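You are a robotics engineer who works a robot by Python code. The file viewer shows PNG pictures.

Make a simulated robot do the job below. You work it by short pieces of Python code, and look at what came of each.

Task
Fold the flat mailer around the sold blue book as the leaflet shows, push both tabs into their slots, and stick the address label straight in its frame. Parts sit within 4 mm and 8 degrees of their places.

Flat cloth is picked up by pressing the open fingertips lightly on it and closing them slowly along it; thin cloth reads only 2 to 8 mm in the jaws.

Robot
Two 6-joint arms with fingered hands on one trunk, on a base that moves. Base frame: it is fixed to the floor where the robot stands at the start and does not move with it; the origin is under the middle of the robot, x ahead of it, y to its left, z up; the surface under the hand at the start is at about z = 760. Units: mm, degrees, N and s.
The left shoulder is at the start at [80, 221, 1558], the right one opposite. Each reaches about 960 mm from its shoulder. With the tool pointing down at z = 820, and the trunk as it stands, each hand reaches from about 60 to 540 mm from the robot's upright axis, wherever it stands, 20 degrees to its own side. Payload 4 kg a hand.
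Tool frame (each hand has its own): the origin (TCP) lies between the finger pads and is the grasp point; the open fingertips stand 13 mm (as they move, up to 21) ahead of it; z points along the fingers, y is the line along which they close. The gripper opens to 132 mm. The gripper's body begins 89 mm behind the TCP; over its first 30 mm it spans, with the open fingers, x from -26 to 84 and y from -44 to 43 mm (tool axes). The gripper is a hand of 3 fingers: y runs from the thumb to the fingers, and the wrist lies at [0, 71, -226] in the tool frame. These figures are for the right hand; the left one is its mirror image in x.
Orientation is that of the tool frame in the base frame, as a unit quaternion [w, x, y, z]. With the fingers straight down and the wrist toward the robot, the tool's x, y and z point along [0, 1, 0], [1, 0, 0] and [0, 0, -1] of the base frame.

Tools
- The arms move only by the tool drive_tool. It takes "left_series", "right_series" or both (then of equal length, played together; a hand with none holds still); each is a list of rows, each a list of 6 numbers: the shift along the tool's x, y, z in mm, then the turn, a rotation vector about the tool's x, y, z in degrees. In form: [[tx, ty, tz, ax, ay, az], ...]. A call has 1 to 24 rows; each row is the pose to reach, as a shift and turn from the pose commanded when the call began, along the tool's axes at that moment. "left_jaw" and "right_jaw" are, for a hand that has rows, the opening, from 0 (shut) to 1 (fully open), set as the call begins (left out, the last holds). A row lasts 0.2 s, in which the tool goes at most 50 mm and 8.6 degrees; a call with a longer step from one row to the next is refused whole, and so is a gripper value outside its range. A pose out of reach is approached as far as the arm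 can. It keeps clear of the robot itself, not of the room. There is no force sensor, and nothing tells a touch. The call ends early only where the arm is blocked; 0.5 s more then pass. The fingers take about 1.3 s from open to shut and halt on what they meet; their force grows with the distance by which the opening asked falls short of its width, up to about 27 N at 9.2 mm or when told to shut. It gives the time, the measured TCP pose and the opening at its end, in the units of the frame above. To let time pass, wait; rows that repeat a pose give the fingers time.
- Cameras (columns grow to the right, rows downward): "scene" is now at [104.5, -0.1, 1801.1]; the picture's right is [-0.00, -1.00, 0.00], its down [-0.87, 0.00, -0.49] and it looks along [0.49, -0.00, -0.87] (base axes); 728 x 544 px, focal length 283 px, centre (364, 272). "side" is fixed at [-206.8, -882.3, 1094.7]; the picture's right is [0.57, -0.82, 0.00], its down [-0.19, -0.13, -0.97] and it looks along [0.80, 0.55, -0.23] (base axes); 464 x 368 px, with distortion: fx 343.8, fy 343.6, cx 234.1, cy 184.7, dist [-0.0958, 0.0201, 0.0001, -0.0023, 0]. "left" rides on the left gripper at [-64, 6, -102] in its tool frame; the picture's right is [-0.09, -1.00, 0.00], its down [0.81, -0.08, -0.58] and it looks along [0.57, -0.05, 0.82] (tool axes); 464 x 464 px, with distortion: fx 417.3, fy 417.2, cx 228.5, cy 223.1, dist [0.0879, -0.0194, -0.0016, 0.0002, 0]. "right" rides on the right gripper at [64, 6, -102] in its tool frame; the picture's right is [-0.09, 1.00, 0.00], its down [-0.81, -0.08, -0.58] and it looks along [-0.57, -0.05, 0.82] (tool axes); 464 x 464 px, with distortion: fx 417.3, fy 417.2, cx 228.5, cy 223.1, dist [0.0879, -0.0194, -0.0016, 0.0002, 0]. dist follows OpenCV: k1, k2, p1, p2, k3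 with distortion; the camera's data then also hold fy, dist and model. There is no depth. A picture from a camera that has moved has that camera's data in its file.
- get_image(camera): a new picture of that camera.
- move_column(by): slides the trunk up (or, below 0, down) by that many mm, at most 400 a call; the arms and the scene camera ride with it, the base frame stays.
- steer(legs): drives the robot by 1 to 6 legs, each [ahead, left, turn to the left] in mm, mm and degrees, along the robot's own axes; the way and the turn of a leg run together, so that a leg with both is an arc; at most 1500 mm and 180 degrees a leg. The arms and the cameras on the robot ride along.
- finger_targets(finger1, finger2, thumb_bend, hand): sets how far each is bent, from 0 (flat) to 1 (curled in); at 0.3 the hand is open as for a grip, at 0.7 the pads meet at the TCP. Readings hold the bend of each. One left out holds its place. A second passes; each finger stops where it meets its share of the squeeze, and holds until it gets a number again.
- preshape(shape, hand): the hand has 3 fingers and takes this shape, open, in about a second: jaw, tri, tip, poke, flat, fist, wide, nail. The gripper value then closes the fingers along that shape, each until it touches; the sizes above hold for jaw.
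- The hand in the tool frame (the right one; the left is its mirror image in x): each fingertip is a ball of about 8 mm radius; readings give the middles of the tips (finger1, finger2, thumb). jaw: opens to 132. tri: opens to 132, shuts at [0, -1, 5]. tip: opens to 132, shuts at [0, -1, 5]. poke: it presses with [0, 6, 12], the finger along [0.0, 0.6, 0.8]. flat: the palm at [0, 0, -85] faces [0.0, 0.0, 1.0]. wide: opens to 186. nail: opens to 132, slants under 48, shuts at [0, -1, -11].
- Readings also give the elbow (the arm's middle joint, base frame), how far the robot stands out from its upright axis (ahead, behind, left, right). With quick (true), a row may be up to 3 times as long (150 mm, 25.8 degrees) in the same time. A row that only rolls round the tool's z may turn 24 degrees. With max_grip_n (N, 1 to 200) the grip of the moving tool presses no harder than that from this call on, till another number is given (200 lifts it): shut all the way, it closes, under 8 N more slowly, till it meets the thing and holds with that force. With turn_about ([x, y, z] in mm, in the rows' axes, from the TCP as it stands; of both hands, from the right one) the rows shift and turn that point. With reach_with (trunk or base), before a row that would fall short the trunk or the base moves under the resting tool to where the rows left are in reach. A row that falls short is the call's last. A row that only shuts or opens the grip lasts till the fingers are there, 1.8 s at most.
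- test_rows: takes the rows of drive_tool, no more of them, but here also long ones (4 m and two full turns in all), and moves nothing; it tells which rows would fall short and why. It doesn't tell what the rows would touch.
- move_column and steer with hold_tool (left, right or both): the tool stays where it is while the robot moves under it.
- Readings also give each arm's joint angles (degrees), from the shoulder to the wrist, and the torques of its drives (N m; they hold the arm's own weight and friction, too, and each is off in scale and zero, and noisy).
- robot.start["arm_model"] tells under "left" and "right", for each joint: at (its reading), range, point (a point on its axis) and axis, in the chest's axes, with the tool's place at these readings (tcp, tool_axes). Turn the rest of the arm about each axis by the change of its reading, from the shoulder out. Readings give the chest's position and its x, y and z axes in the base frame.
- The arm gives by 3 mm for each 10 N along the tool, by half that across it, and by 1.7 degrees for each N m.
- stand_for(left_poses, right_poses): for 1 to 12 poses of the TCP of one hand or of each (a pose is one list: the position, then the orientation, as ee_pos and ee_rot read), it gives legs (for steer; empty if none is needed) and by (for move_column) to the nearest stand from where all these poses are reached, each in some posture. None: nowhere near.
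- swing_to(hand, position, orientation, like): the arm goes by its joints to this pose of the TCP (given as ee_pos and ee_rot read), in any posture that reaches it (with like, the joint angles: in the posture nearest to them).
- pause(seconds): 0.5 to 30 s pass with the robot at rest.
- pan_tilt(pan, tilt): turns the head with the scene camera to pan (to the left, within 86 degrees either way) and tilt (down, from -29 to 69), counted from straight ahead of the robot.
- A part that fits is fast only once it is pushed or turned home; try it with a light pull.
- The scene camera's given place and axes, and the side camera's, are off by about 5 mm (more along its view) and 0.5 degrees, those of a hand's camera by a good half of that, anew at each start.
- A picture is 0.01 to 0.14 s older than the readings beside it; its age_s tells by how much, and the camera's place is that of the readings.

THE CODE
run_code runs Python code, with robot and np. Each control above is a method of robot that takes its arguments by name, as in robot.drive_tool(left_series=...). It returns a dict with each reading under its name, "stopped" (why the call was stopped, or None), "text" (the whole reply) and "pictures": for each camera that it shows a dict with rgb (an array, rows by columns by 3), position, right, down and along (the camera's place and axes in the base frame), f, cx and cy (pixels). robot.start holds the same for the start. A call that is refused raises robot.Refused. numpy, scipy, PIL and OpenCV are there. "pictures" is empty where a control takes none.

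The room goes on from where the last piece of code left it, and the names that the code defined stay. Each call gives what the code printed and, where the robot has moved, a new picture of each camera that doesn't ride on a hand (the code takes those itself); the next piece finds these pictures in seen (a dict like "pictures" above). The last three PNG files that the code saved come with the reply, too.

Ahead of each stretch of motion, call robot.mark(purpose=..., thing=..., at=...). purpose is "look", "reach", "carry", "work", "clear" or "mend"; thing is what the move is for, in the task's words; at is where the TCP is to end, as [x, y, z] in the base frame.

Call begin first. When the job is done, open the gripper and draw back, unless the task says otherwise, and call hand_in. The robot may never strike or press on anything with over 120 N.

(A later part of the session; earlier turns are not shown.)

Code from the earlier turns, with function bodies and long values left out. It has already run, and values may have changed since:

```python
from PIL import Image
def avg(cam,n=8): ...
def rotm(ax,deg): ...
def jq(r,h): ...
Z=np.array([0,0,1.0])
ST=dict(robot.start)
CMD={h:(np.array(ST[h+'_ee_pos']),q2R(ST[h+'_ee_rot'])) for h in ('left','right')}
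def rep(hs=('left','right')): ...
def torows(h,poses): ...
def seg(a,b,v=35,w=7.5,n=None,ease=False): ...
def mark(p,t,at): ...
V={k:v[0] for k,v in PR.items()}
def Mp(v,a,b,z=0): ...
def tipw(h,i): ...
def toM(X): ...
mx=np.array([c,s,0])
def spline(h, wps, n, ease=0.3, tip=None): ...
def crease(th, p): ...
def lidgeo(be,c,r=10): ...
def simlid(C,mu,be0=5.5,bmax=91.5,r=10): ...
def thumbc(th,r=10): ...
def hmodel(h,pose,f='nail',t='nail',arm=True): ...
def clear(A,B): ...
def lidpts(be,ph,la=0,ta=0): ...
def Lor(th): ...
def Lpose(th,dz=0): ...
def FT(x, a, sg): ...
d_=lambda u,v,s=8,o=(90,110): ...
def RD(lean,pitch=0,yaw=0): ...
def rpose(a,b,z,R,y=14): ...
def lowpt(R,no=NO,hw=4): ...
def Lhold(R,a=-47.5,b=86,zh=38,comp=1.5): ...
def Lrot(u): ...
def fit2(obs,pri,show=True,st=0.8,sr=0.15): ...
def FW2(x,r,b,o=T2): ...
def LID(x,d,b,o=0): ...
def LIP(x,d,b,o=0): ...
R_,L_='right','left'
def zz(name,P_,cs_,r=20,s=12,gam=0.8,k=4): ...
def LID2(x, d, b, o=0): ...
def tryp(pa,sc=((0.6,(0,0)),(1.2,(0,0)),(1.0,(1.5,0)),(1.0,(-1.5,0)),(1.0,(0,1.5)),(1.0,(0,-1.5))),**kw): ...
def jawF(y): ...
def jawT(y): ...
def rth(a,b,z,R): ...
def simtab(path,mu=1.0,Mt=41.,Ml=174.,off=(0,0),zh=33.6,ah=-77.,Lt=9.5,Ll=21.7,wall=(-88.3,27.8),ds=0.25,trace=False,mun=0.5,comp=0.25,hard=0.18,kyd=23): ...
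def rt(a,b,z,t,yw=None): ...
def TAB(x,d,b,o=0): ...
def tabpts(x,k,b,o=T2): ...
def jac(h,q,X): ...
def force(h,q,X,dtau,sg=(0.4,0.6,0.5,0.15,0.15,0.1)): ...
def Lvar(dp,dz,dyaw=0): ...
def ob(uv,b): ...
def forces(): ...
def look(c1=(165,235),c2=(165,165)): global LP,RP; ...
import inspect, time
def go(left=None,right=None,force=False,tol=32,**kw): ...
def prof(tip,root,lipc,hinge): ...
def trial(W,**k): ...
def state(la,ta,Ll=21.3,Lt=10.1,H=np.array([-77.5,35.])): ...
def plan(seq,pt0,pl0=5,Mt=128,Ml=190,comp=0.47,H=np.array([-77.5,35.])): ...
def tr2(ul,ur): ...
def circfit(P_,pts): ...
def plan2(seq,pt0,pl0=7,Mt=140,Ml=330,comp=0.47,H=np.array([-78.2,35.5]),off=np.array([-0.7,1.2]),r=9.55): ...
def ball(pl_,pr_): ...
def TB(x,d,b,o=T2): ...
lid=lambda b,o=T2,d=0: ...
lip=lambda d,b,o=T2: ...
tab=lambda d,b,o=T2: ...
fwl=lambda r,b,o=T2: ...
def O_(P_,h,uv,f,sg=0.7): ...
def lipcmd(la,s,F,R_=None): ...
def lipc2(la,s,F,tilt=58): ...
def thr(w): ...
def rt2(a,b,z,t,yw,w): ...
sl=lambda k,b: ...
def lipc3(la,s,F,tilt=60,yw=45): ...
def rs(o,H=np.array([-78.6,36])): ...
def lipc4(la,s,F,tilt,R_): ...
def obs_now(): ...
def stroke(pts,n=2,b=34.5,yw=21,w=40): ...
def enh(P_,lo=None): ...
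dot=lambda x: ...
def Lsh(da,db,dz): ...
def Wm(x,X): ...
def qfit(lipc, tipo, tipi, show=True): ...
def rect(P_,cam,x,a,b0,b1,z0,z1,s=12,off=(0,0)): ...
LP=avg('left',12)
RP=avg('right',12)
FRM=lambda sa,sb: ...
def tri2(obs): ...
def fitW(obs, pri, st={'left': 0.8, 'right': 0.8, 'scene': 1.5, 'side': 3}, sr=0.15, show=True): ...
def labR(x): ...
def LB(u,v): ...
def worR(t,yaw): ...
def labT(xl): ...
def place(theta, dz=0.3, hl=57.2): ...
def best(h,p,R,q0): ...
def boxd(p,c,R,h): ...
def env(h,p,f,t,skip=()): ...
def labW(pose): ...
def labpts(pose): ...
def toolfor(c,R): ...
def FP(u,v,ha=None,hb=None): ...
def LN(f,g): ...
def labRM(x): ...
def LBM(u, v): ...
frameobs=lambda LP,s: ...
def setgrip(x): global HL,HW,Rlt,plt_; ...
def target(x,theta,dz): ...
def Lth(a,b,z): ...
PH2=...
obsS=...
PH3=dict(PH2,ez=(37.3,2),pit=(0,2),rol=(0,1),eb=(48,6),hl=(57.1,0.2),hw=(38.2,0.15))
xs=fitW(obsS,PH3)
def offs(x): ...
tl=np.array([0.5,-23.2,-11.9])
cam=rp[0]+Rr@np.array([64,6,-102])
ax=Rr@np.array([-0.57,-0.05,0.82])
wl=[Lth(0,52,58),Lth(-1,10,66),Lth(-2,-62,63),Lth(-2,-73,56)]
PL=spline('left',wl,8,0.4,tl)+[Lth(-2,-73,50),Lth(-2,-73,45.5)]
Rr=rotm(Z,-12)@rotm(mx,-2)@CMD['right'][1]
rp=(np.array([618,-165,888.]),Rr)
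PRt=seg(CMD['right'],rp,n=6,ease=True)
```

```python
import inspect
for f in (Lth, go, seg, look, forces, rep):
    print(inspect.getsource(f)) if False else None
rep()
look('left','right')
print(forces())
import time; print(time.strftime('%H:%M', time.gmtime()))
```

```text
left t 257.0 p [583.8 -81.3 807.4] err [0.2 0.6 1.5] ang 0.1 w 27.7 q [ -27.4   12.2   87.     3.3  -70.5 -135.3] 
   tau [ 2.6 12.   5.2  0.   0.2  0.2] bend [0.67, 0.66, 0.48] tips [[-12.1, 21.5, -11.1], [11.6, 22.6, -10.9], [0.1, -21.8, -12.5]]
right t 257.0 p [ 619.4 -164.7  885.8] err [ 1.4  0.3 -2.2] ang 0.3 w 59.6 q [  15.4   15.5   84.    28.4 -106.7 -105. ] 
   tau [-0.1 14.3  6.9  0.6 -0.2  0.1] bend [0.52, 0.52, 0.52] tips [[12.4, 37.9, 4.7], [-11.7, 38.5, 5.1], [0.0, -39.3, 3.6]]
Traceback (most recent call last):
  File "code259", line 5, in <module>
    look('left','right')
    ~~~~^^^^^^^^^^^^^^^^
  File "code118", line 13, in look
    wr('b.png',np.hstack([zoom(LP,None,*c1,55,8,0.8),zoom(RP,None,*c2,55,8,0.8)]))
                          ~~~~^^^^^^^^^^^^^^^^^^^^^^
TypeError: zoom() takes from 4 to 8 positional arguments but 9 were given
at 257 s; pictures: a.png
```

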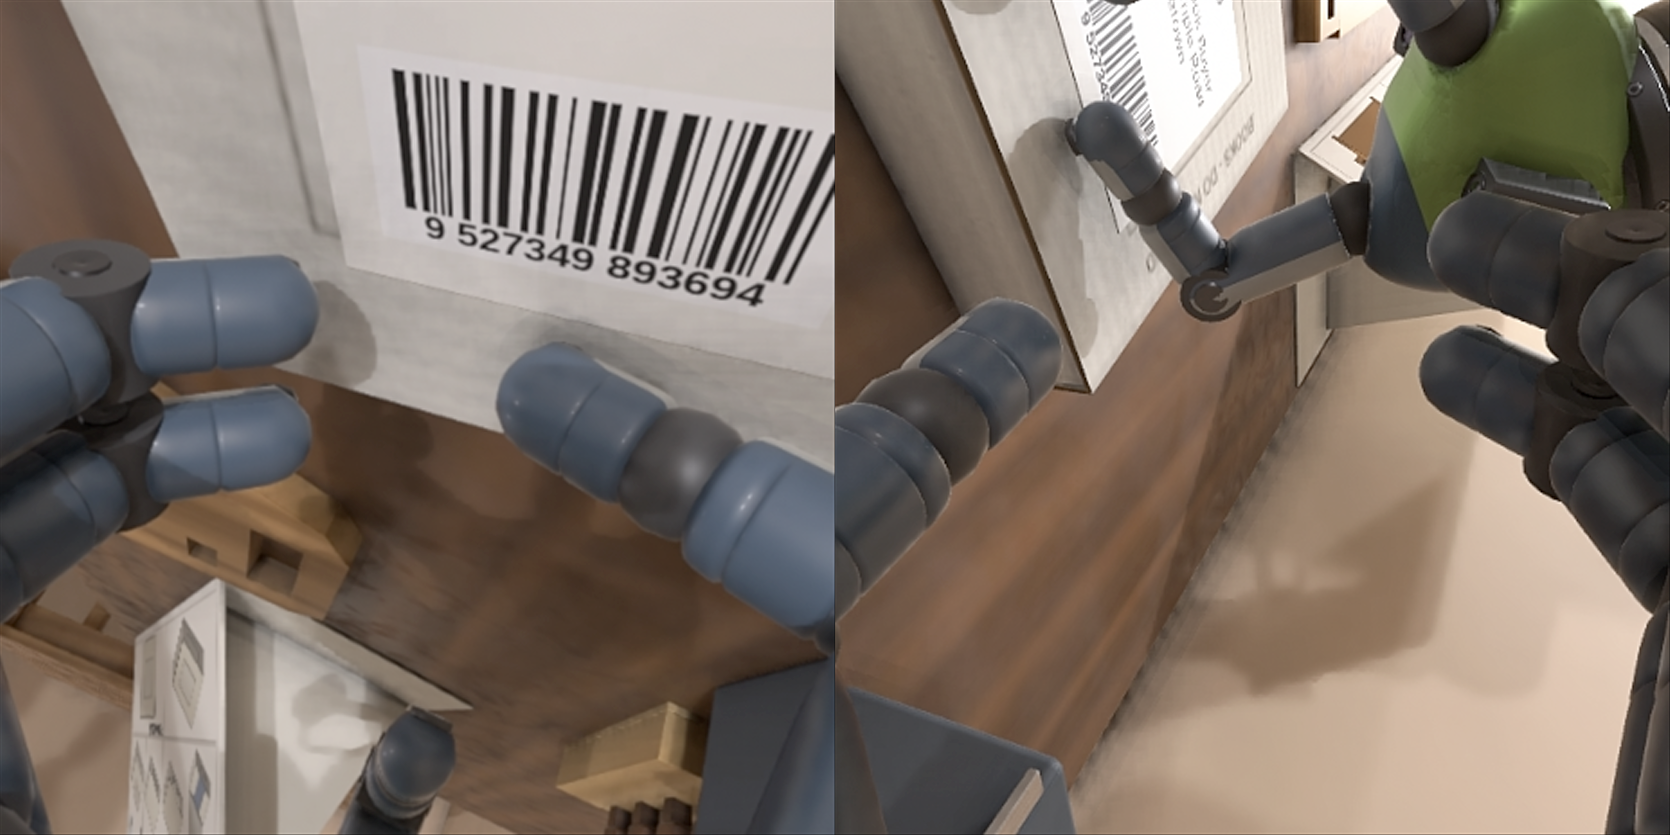

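```python
import inspect
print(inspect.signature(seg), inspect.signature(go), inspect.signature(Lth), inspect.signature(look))
print(CMD['left'])
print(Lth(-2,-73,45.5))
print(forces())
print(toM(V,tipw('left',2)) if True else None)
```

```text
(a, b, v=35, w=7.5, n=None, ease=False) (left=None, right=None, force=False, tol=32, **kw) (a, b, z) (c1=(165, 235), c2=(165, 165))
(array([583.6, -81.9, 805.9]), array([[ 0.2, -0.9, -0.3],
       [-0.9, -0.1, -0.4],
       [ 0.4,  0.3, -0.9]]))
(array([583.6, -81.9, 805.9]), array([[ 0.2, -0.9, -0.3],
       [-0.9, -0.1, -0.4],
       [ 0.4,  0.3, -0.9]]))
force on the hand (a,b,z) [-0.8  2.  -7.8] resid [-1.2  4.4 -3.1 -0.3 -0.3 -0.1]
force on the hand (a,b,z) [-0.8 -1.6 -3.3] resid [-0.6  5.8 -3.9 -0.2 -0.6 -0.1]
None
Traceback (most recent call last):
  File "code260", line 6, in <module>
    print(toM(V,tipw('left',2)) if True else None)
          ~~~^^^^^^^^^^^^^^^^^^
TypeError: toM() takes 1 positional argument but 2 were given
at 257 s; pictures: none, as the robot has not moved
```

```python
T=Lth(-2,-64,45.5)
mark('work','address label',T[0])
go(left=seg(CMD['left'],T,n=4))
rep()
print(toM(tipw('left',2)))
forces()
look()
```

```text
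left t 258.2 p [583.2 -75.4 807.3] err [ 2.  -2.1  1.4] ang 0.3 w 28.3 q [ -26.9   11.3   88.1    3.6  -70.6 -135.9] 
   tau [ 3.  10.4  5.4 -0.2 -0.   0.1] bend [0.67, 0.66, 0.48] tips [[-12.1, 21.5, -11.1], [11.6, 22.6, -10.9], [0.0, -22.8, -12.2]]
right t 258.2 p [ 619.3 -164.9  885.8] err [ 1.3  0.1 -2.2] ang 0.1 w 59.6 q [  15.4   15.5   83.9   28.4 -106.7 -105. ] 
   tau [ 0.1 14.2  7.2  0.6 -0.2  0.1] bend [0.52, 0.52, 0.52] tips [[12.4, 37.9, 4.7], [-11.7, 38.5, 5.1], [0.0, -39.3, 3.6]]
[ -0.9 -66.   47.2]
force on the hand (a,b,z) [-0.4  2.2 -8.1] resid [-1.1  4.2 -2.8 -0.3 -0.3 -0.1]
force on the hand (a,b,z) [-0.4 -3.3 -3. ] resid [-0.6  5.2 -3.2 -0.2 -0.5 -0.1]
at 258 s; pictures: scene, side, a.png, b.png
```

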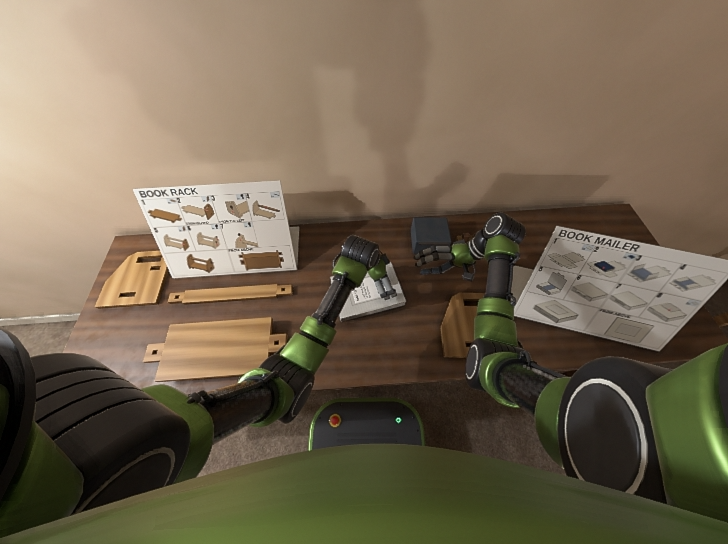

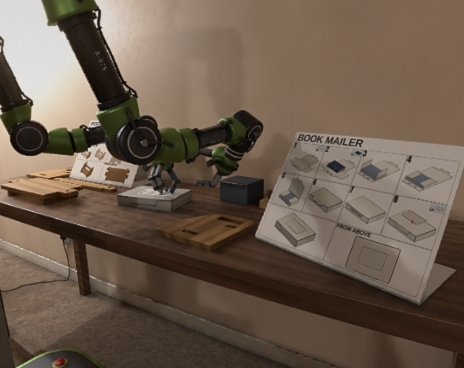

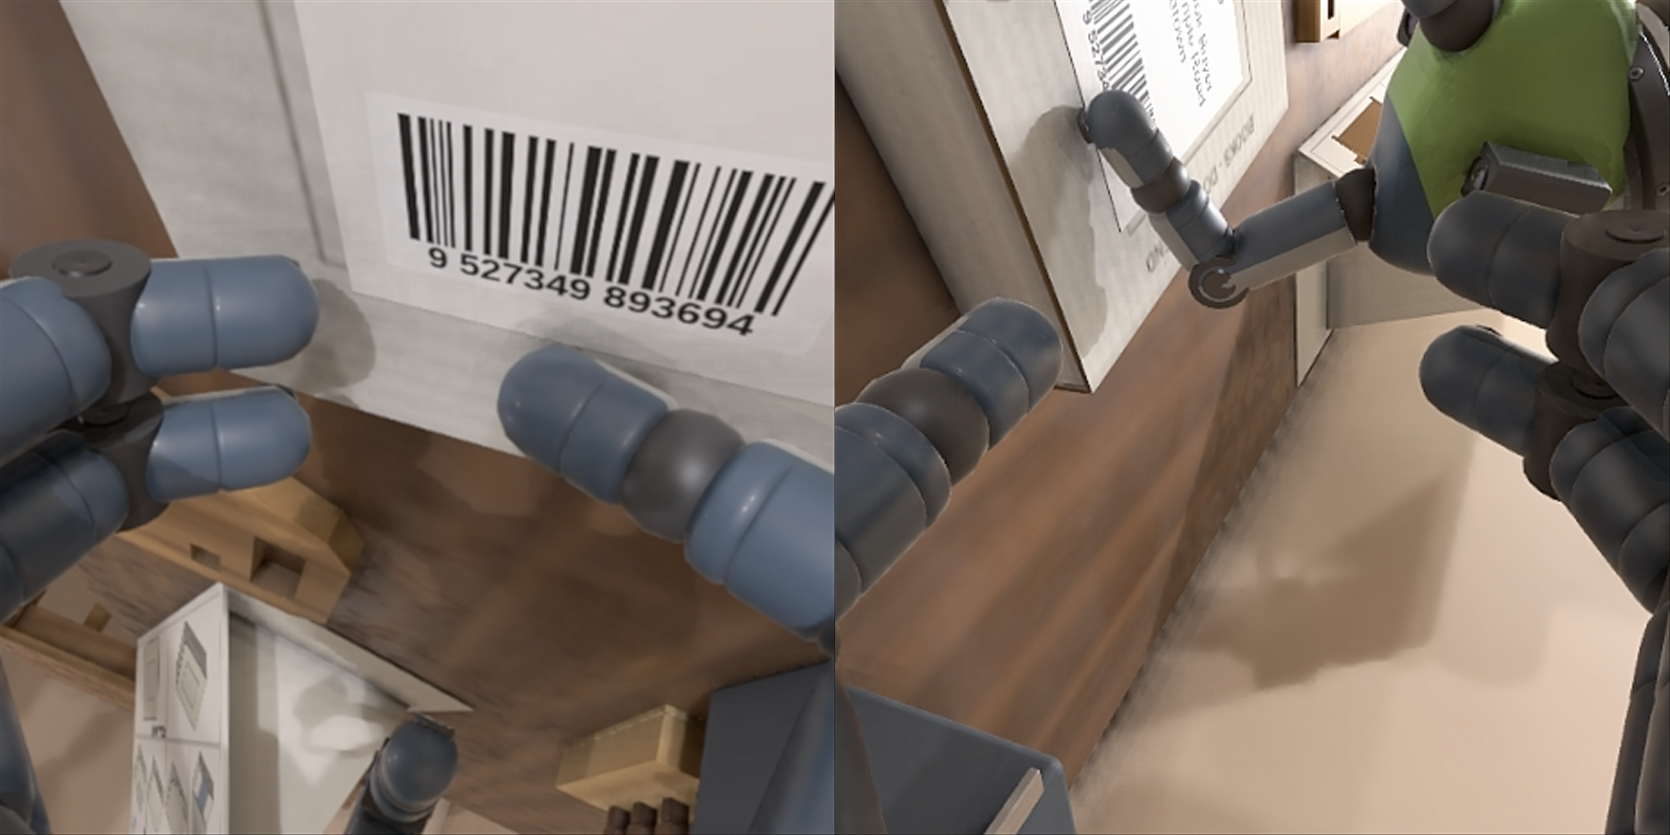

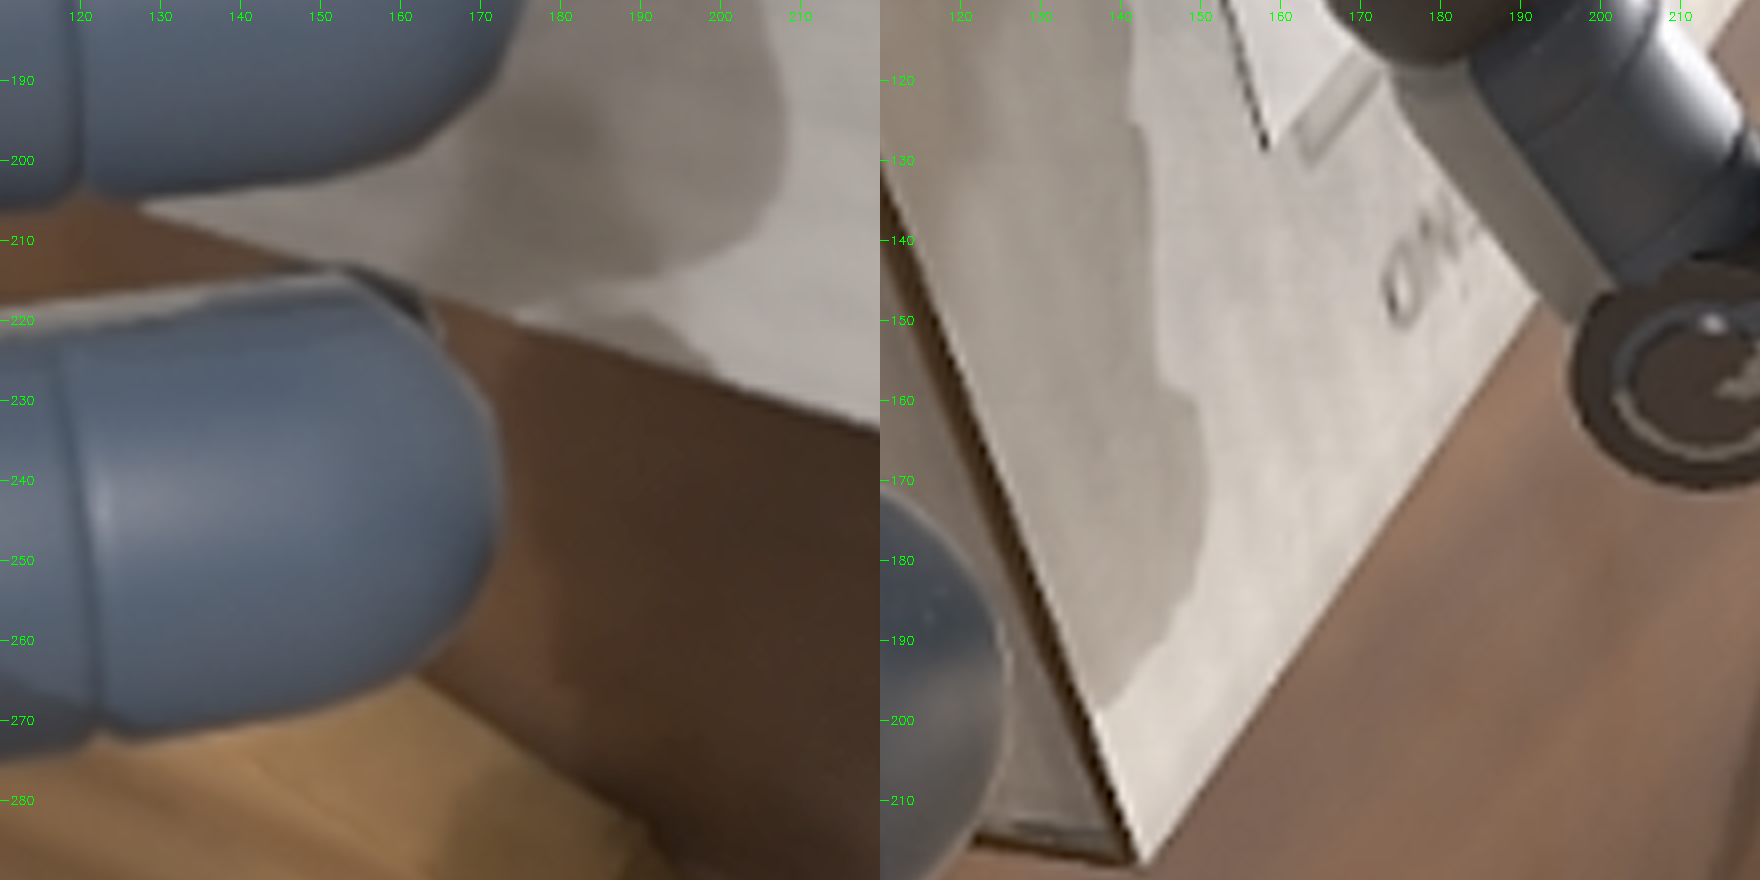

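```python
RA=avg('right',6); LA=avg('left',6)
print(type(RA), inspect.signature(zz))
RP1,LP1=RA,LA
zz('b.png',RA,[(142,70),(158,125)],r=22,s=18)
zz('c.png',LA,[(310,190),(192,155)],r=28,s=14)
```

```text
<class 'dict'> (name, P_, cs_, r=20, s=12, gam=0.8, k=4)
at 258 s; pictures: none, as the robot has not moved
```

```python
import os
print([f for f in os.listdir('.') if 'png' in f][:40])
zz('b',RA,[(142,70),(158,125)],r=22,s=18)
zz('c',LA,[(310,190),(192,155)],r=28,s=14)
print([f for f in os.listdir('.') if 'png' in f][:40])
```

```text
['a.png', 'c.png', 'b.png']
Traceback (most recent call last):
  File "code263", line 3, in <module>
    zz('b',RA,[(142,70),(158,125)],r=22,s=18)
    ~~^^^^^^^^^^^^^^^^^^^^^^^^^^^^^^^^^^^^^^^
  File "code95", line 5, in zz
    wr(name,np.vstack([np.hstack(ims[i:i+k]) for i in range(0,len(ims),k)]))
    ~~^^^^^^^^^^^^^^^^^^^^^^^^^^^^^^^^^^^^^^^^^^^^^^^^^^^^^^^^^^^^^^^^^^^^^^
  File "code14", line 13, in wr
    def wr(n,im): Image.fromarray(im).save(n)
                  ~~~~~~~~~~~~~~~~~~~~~~~~^^^
ValueError: unknown file extension:
at 258 s; pictures: none, as the robot has not moved
```

```python
zz('d.png',RA,[(142,70),(158,125)],r=22,s=16)
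zz('e.png',LA,[(310,190),(192,155)],r=28,s=13)
print([(f,os.path.getsize(f),Image.open(f).size) for f in os.listdir('.') if 'png' in f][:40])
```

```text
[('a.png', 1210786, (1670, 835)), ('c.png', 379886, (3136, 784)), ('d.png', 423981, (2816, 704)), ('e.png', 342258, (2912, 728)), ('b.png', 507183, (3168, 792))]
at 258 s; pictures: none, as the robot has not moved
```

```python
zz('d.png',RA,[(142,70),(158,125)],r=22,s=18,k=2)
zz('e.png',LA,[(310,190),(192,155)],r=28,s=14,k=2)
```

```text
at 258 s; pictures: d.png, e.png
```

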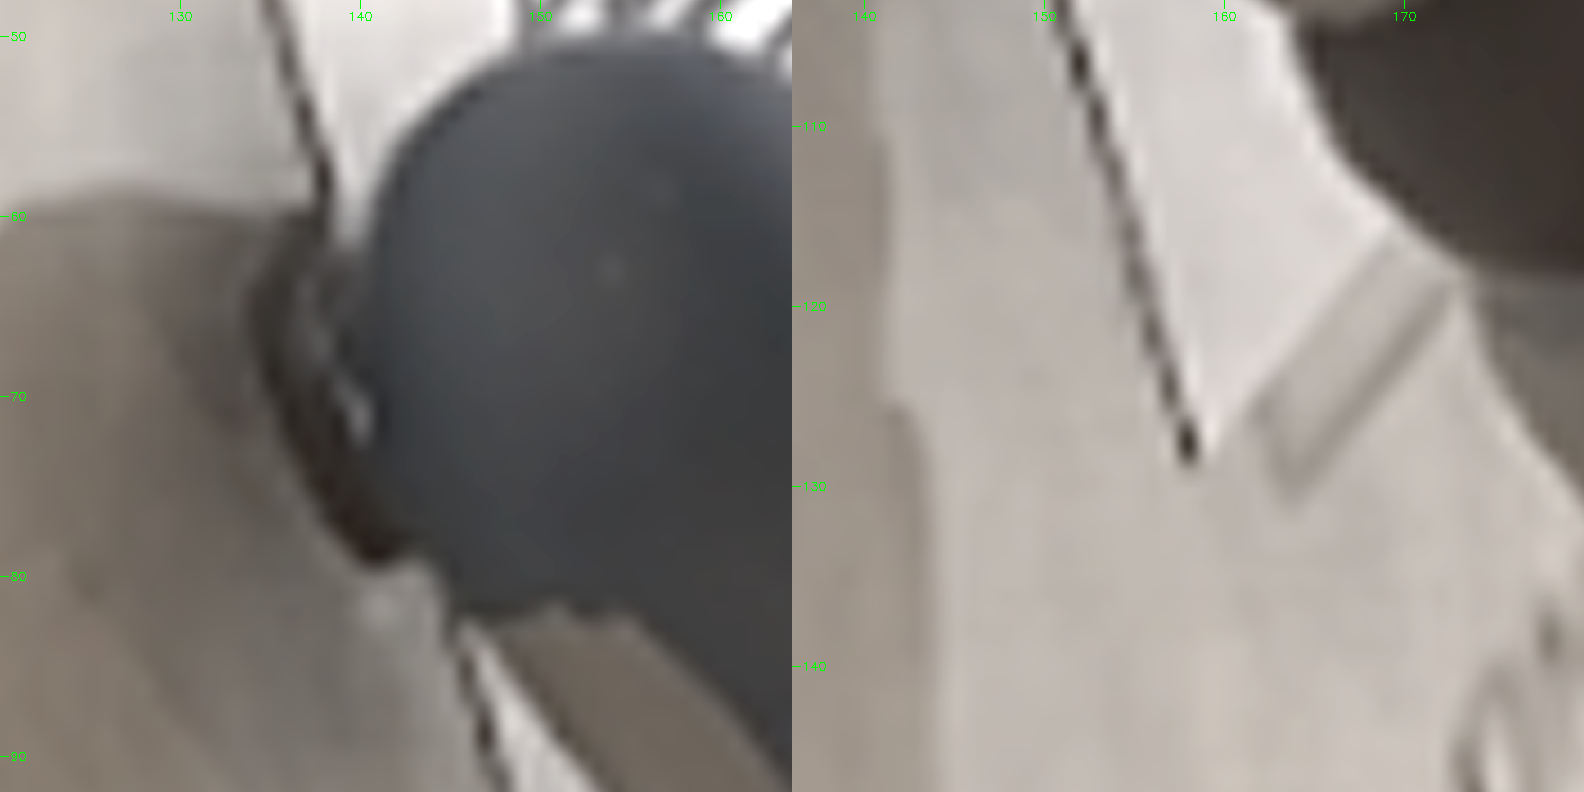

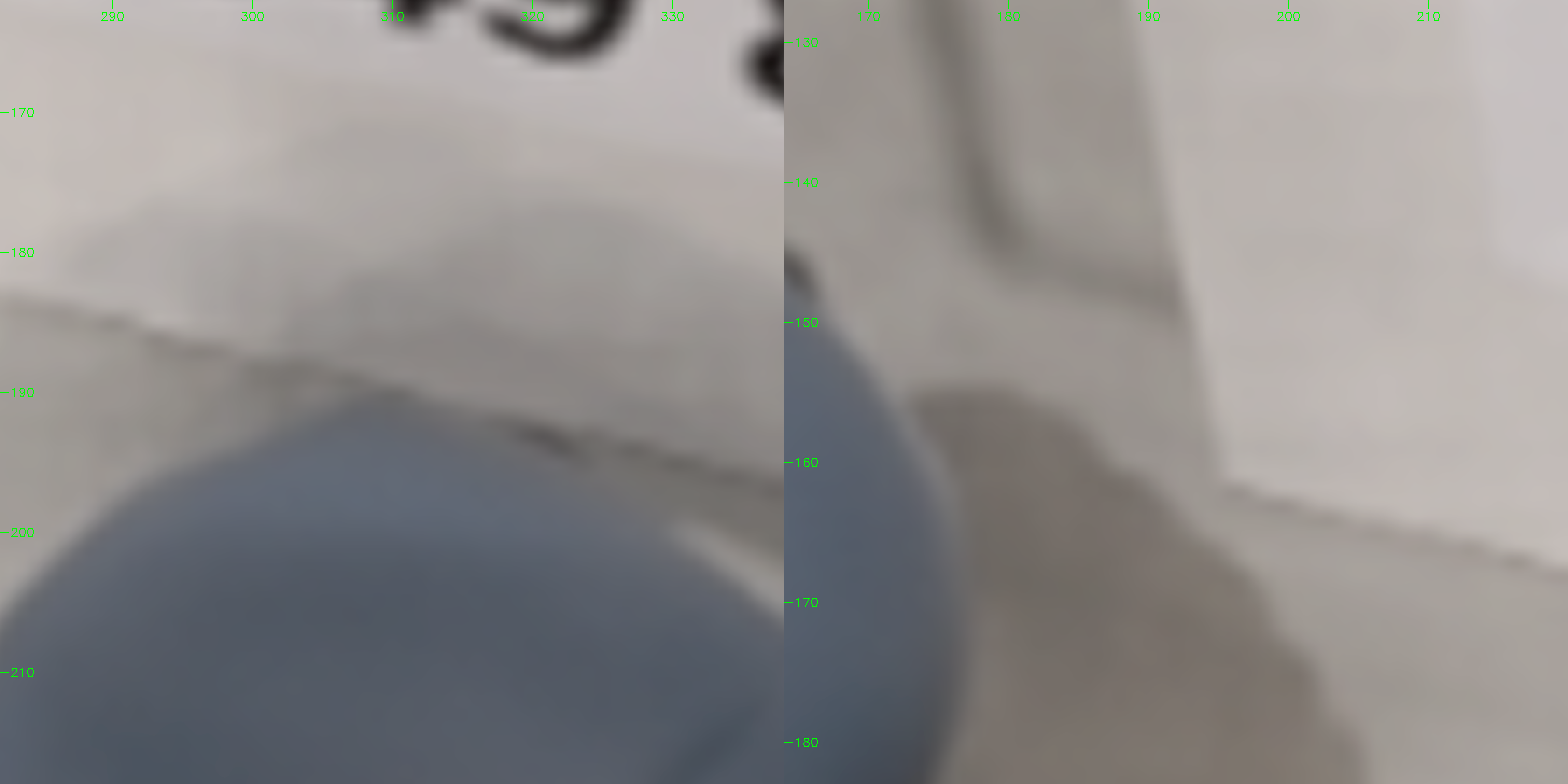

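```python
T=Lth(-2,-57,45.5)
mark('work','address label',T[0])
go(left=seg(CMD['left'],T,n=4))
rep()
print(toM(tipw('left',2)))
forces()
look((200,160),(150,95))
```

```text
left t 259.4 p [579.4 -69.3 807.1] err [ 0.  -2.8  1.2] ang 0.5 w 27.8 q [ -26.2   10.6   89.2    3.9  -70.8 -136.5] 
   tau [ 3.   9.6  5.2 -0.3 -0.3  0. ] bend [0.67, 0.66, 0.48] tips [[-12.1, 21.5, -11.1], [11.6, 22.6, -10.9], [0.0, -22.8, -12.2]]
right t 259.4 p [ 619.4 -164.9  885.8] err [ 1.4  0.1 -2.2] ang 0.1 w 59.6 q [  15.4   15.5   83.9   28.4 -106.7 -105. ] 
   tau [-0.1 14.1  7.2  0.6 -0.2  0.2] bend [0.52, 0.52, 0.52] tips [[12.4, 37.9, 4.7], [-11.7, 38.5, 5.1], [0.0, -39.3, 3.6]]
[ -3.  -59.1  47.1]
force on the hand (a,b,z) [-0.6  1.9 -7.7] resid [-1.2  4.3 -2.8 -0.3 -0.3 -0. ]
force on the hand (a,b,z) [ 0.3 -4.3 -2.7] resid [-0.7  5.1 -3.1 -0.2 -0.5 -0.1]
at 259 s; pictures: scene, side, a.png, b.png
```

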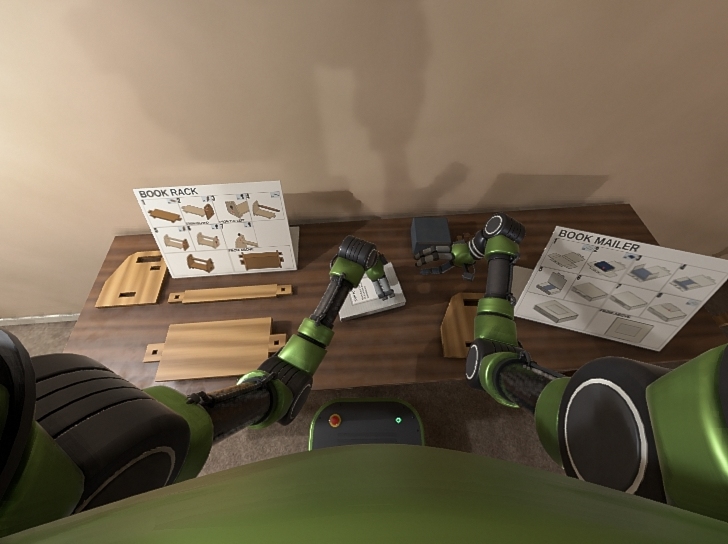

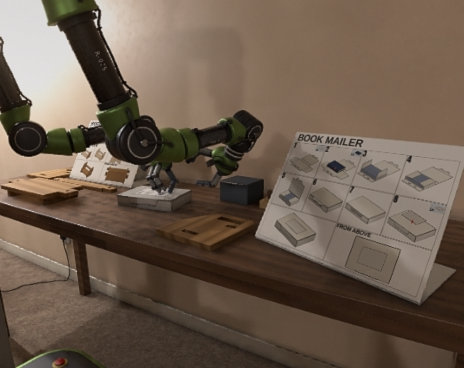

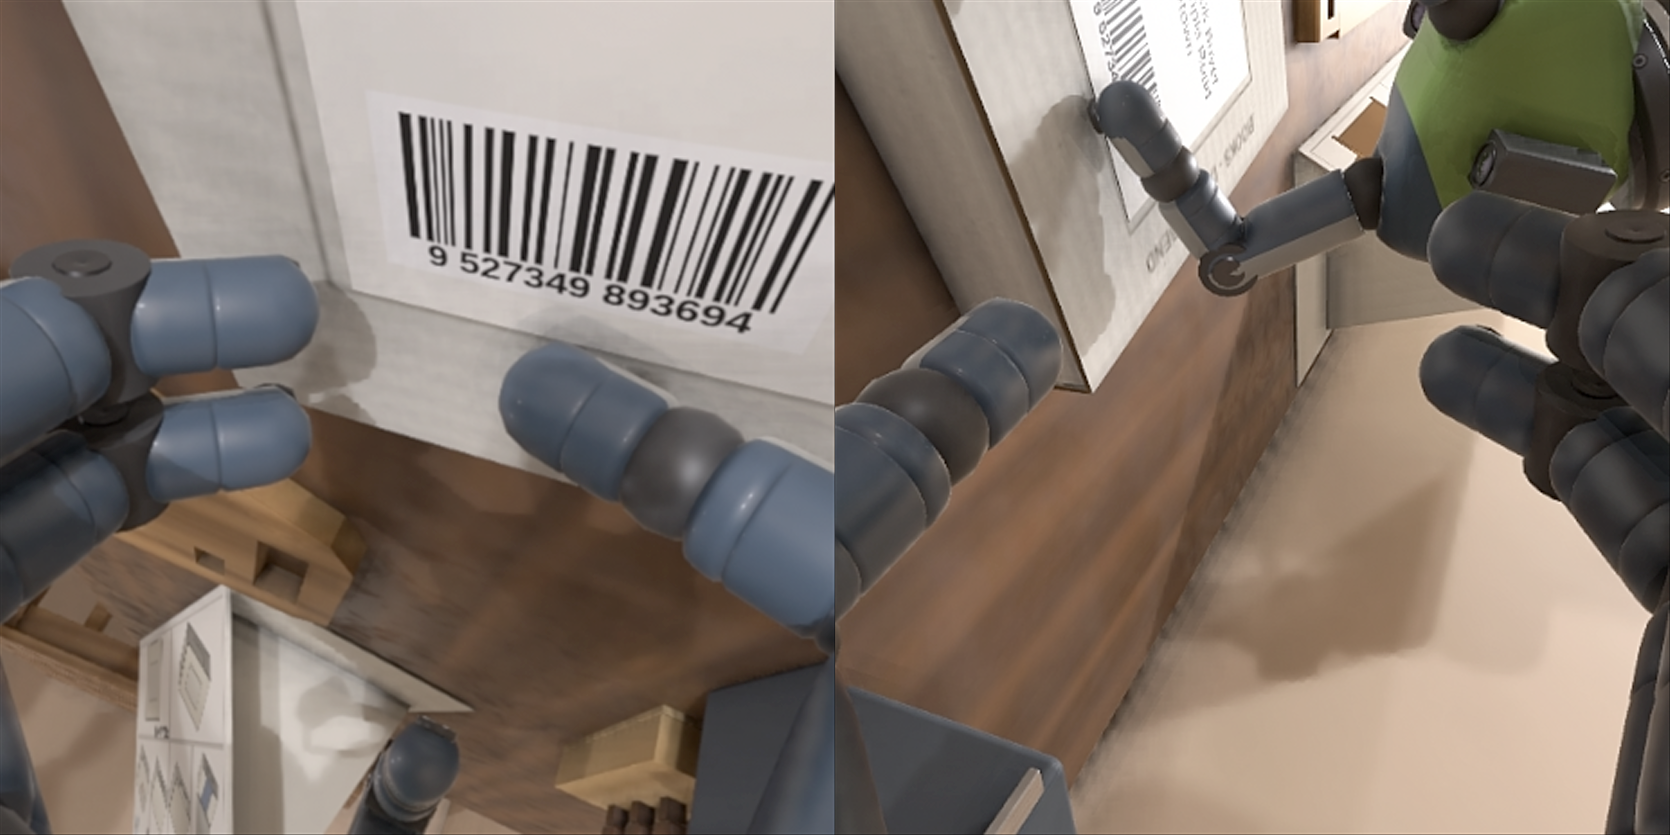

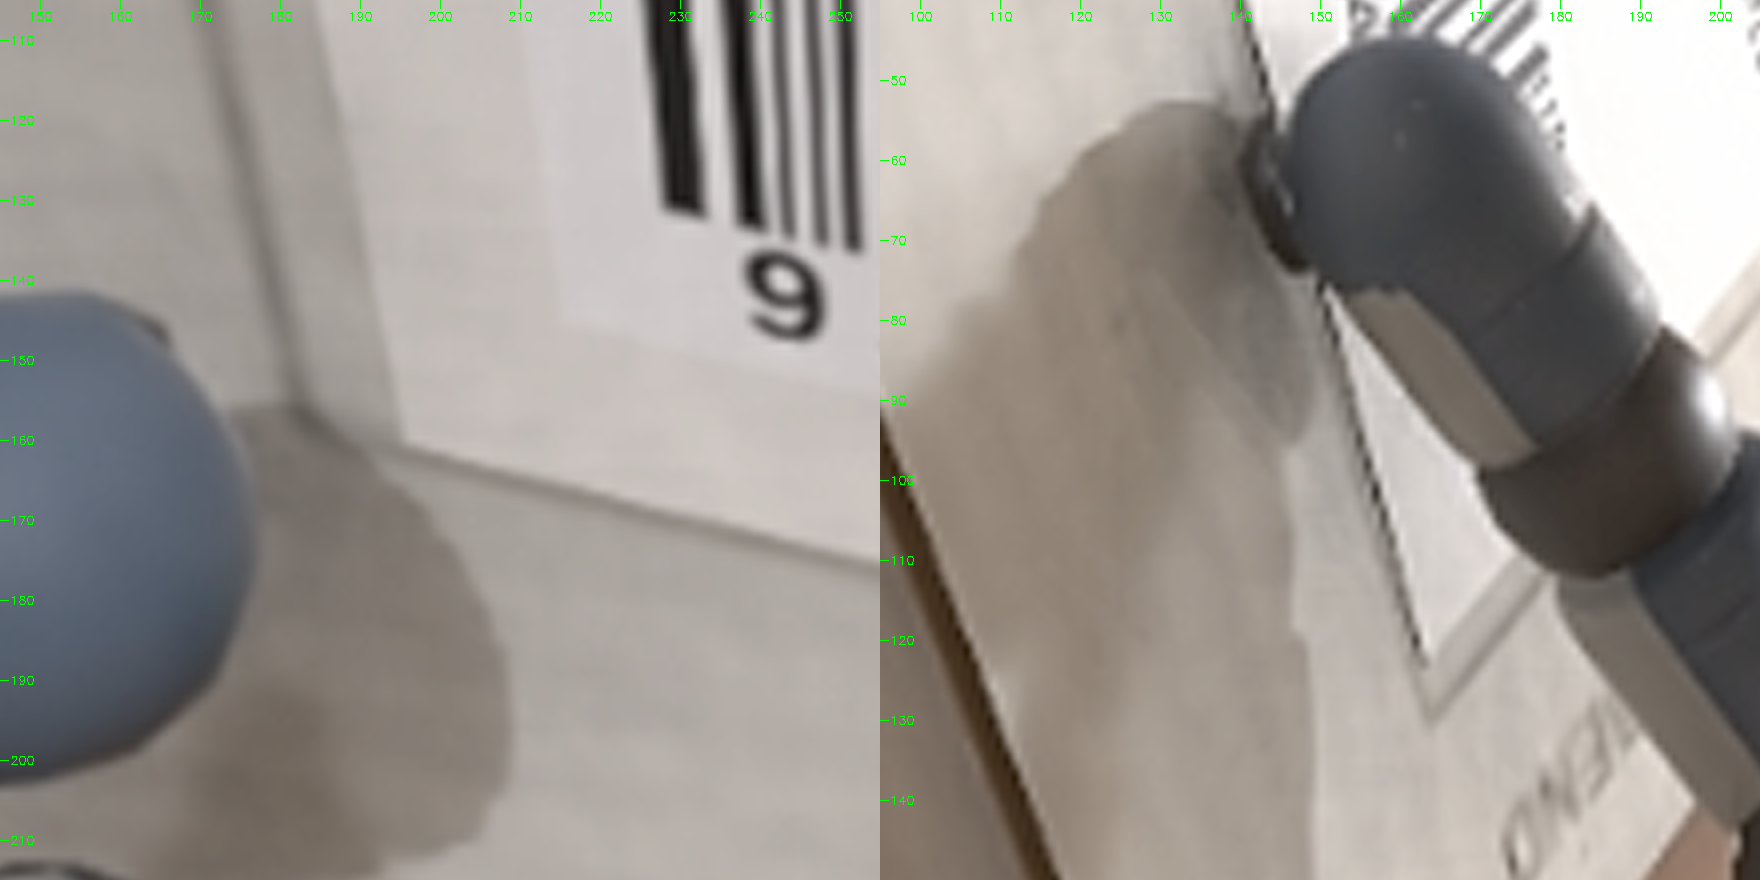

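```python
RA=avg('right',6); LA=avg('left',6); SA=avg('scene',8); DA=avg('side',8)
zz('d.png',RA,[(164,124),(228,42)],r=20,s=20,k=2,gam=1.6)
zz('e.png',SA,[(362,295)],r=30,s=16,k=1,gam=1.2)
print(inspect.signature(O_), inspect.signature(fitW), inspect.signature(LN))
print(PH3 if not isinstance(PH3,dict) else PH3.keys())
```

```text
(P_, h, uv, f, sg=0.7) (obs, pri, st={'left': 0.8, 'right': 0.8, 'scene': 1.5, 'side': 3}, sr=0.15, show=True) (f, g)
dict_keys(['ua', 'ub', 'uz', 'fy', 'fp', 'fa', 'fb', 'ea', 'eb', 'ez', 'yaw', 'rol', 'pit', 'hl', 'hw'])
at 259 s; pictures: d.png, e.png
```

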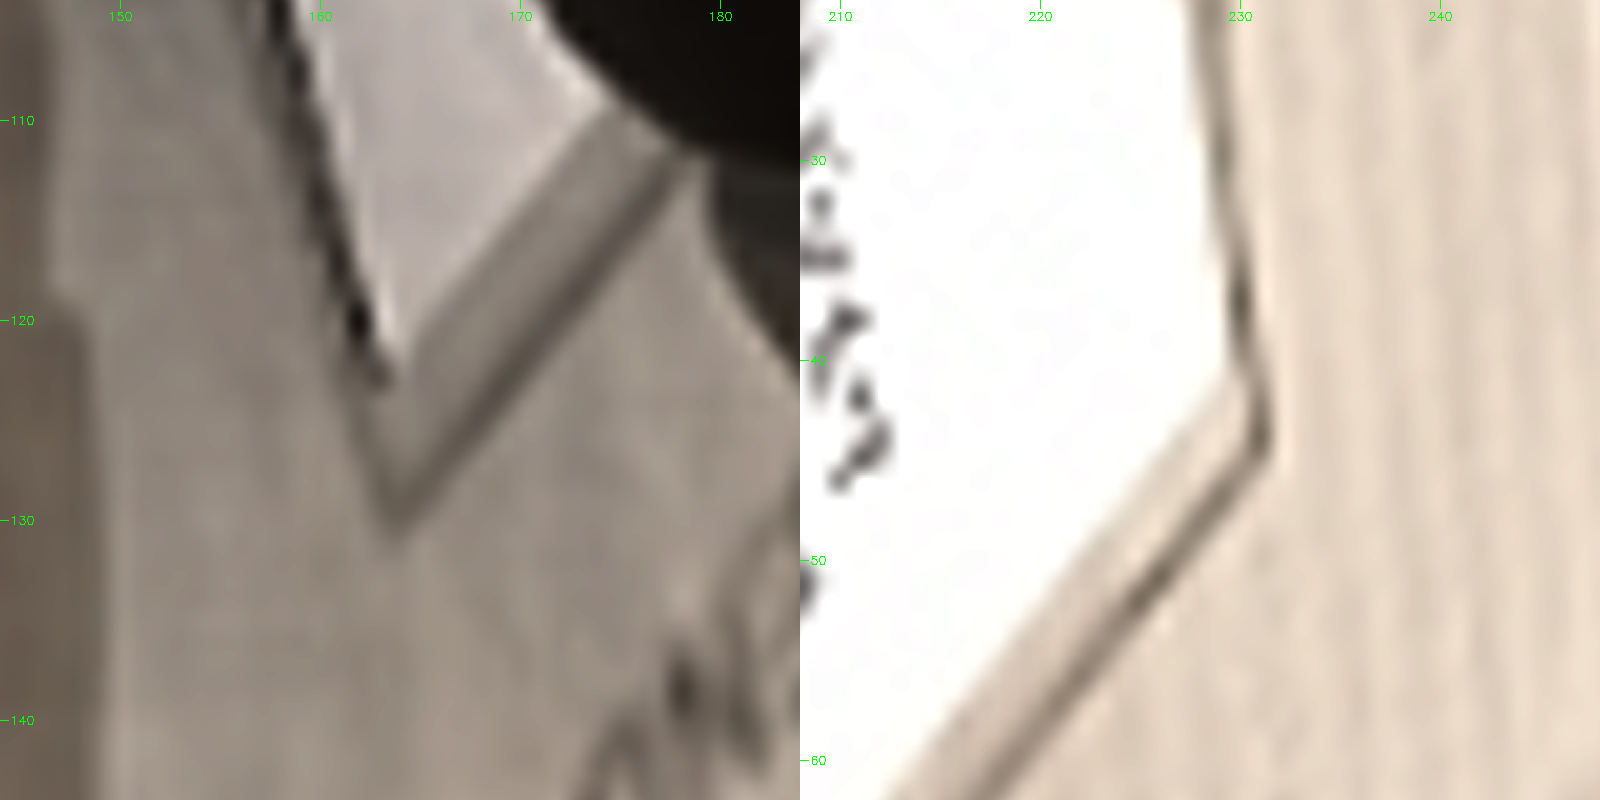

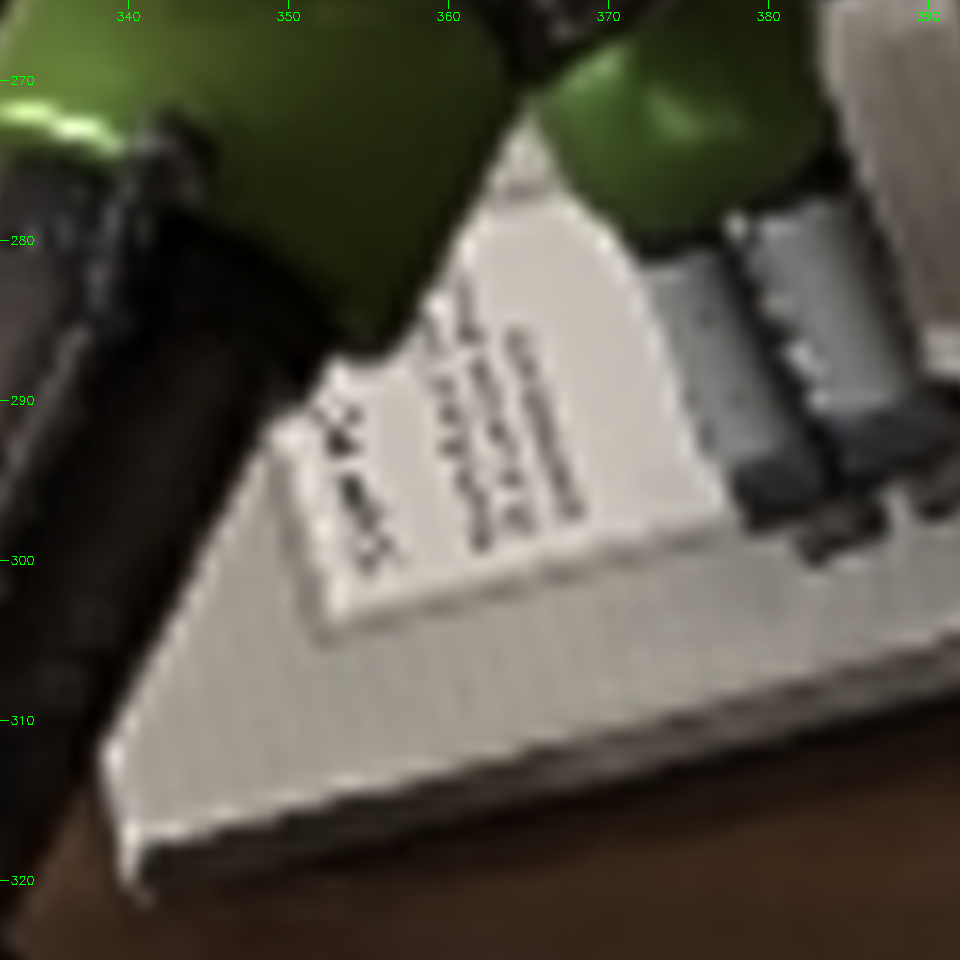

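```python
zz('d.png',LA,[(190,158),(160,12)],r=14,s=26,k=2,gam=1.3)
print(PH3)
pri=dict(PH3); 
obs=[O_(RA,R_,(163.3,122.8),LBM(-1,-1),0.6),O_(RA,R_,(163.8,130.3),FP(1,-1),0.6),O_(RA,R_,(229.6,40.3),LBM(1,-1),0.6),O_(RA,R_,(231.3,44.5),FP(1,1),0.6),
     O_(LA,L_,(195.3,160.7),LBM(-1,1),0.6),O_(LA,L_,(182.5,158.0),FP(-1,-1),0.8),
     O_(SA,'scene',(352.9,303.3),LBM(1,1),0.4),O_(SA,'scene',(352.1,304.9),FP(-1,1),0.4)]
x=fitW(obs,pri); offs(x)
```

```text
{'ua': (-2.1, 1), 'ub': (0.7, 1), 'uz': (36.8, 0.4), 'fy': (0.1, 0.3), 'fp': (0, 0.3), 'fa': (42.9, 0.2), 'fb': (59.7, 0.3), 'ea': (-2.9, 5), 'eb': (48, 6), 'ez': (37.3, 2), 'yaw': (0, 5), 'rol': (0, 1), 'pit': (0, 2), 'hl': (57.1, 0.2), 'hw': (38.2, 0.15)}
ua=-2.5(0.7) ub=0.8(0.7) uz=36.8(0.4) fy=0.0(0.2) fp=0.0(0.3) fa=42.9(0.2) fb=59.6(0.3) ea=-2.7(0.9) eb=56.1(1.1) ez=37.3(0.7) yaw=0.1(0.3) rol=-0.2(0.8) pit=-0.1(0.3) hl=57.1(0.2) hw=38.2(0.1) 
 res [0.3, 0.2, 0.1, 0.2, 0.1, 0.2, 0.2, 0.3] 
 cam [-0.6, 0.2, 0.0, -0.1, -0.0, -0.0, 1.1, -0.4, 0.2, 0.1, -0.1, -0.0, -0.2, 0.1, -0.1, 0.0, 0.0, -0.0]
label centre off frame: a -0.1 b -1.8 z 0.5  yaw 0.1
at 259 s; pictures: d.png
```

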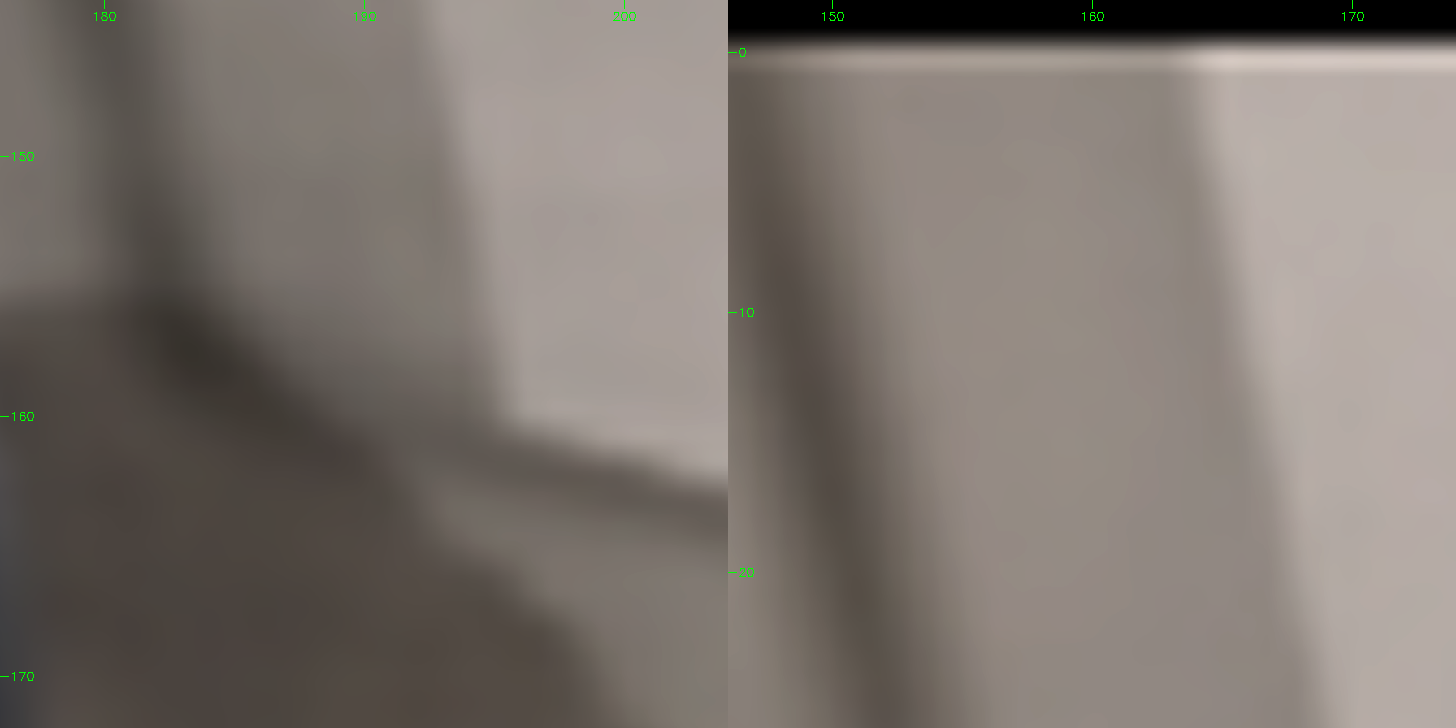

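```python
T=Lth(-2,-55.2,45.5)
mark('work','address label',T[0])
go(left=seg(CMD['left'],T,n=2))
rep()
print(toM(tipw('left',2)))
RA=avg('right',6); LA=avg('left',6); SA=avg('scene',8)
zz('d.png',RA,[(164,124),(228,42)],r=14,s=26,k=2,gam=1.6)
zz('e.png',LA,[(190,158),(160,14)],r=14,s=26,k=2,gam=1.3)
zz('f.png',SA,[(362,295)],r=24,s=16,k=1,gam=1.2)
```

```text
left t 260.2 p [579.6 -66.7 808.3] err [ 0.7 -1.9  2.4] ang 0.4 w 27.7 q [ -26.    10.4   89.5    4.   -70.9 -136.8] 
   tau [ 2.5  9.2  5.  -0.5 -0.1  0. ] bend [0.67, 0.66, 0.48] tips [[-12.1, 21.5, -11.1], [11.6, 22.6, -10.9], [0.0, -22.8, -12.2]]
right t 260.2 p [ 619.3 -164.9  885.9] err [ 1.3  0.1 -2.1] ang 0.1 w 59.6 q [  15.4   15.5   83.9   28.4 -106.7 -105. ] 
   tau [-0.1 13.8  6.8  0.6 -0.2  0.1] bend [0.52, 0.52, 0.52] tips [[12.4, 37.9, 4.7], [-11.7, 38.5, 5.1], [0.0, -39.3, 3.6]]
[ -2.1 -56.6  48.3]
at 260 s; pictures: scene, side, d.png, e.png, f.png
```

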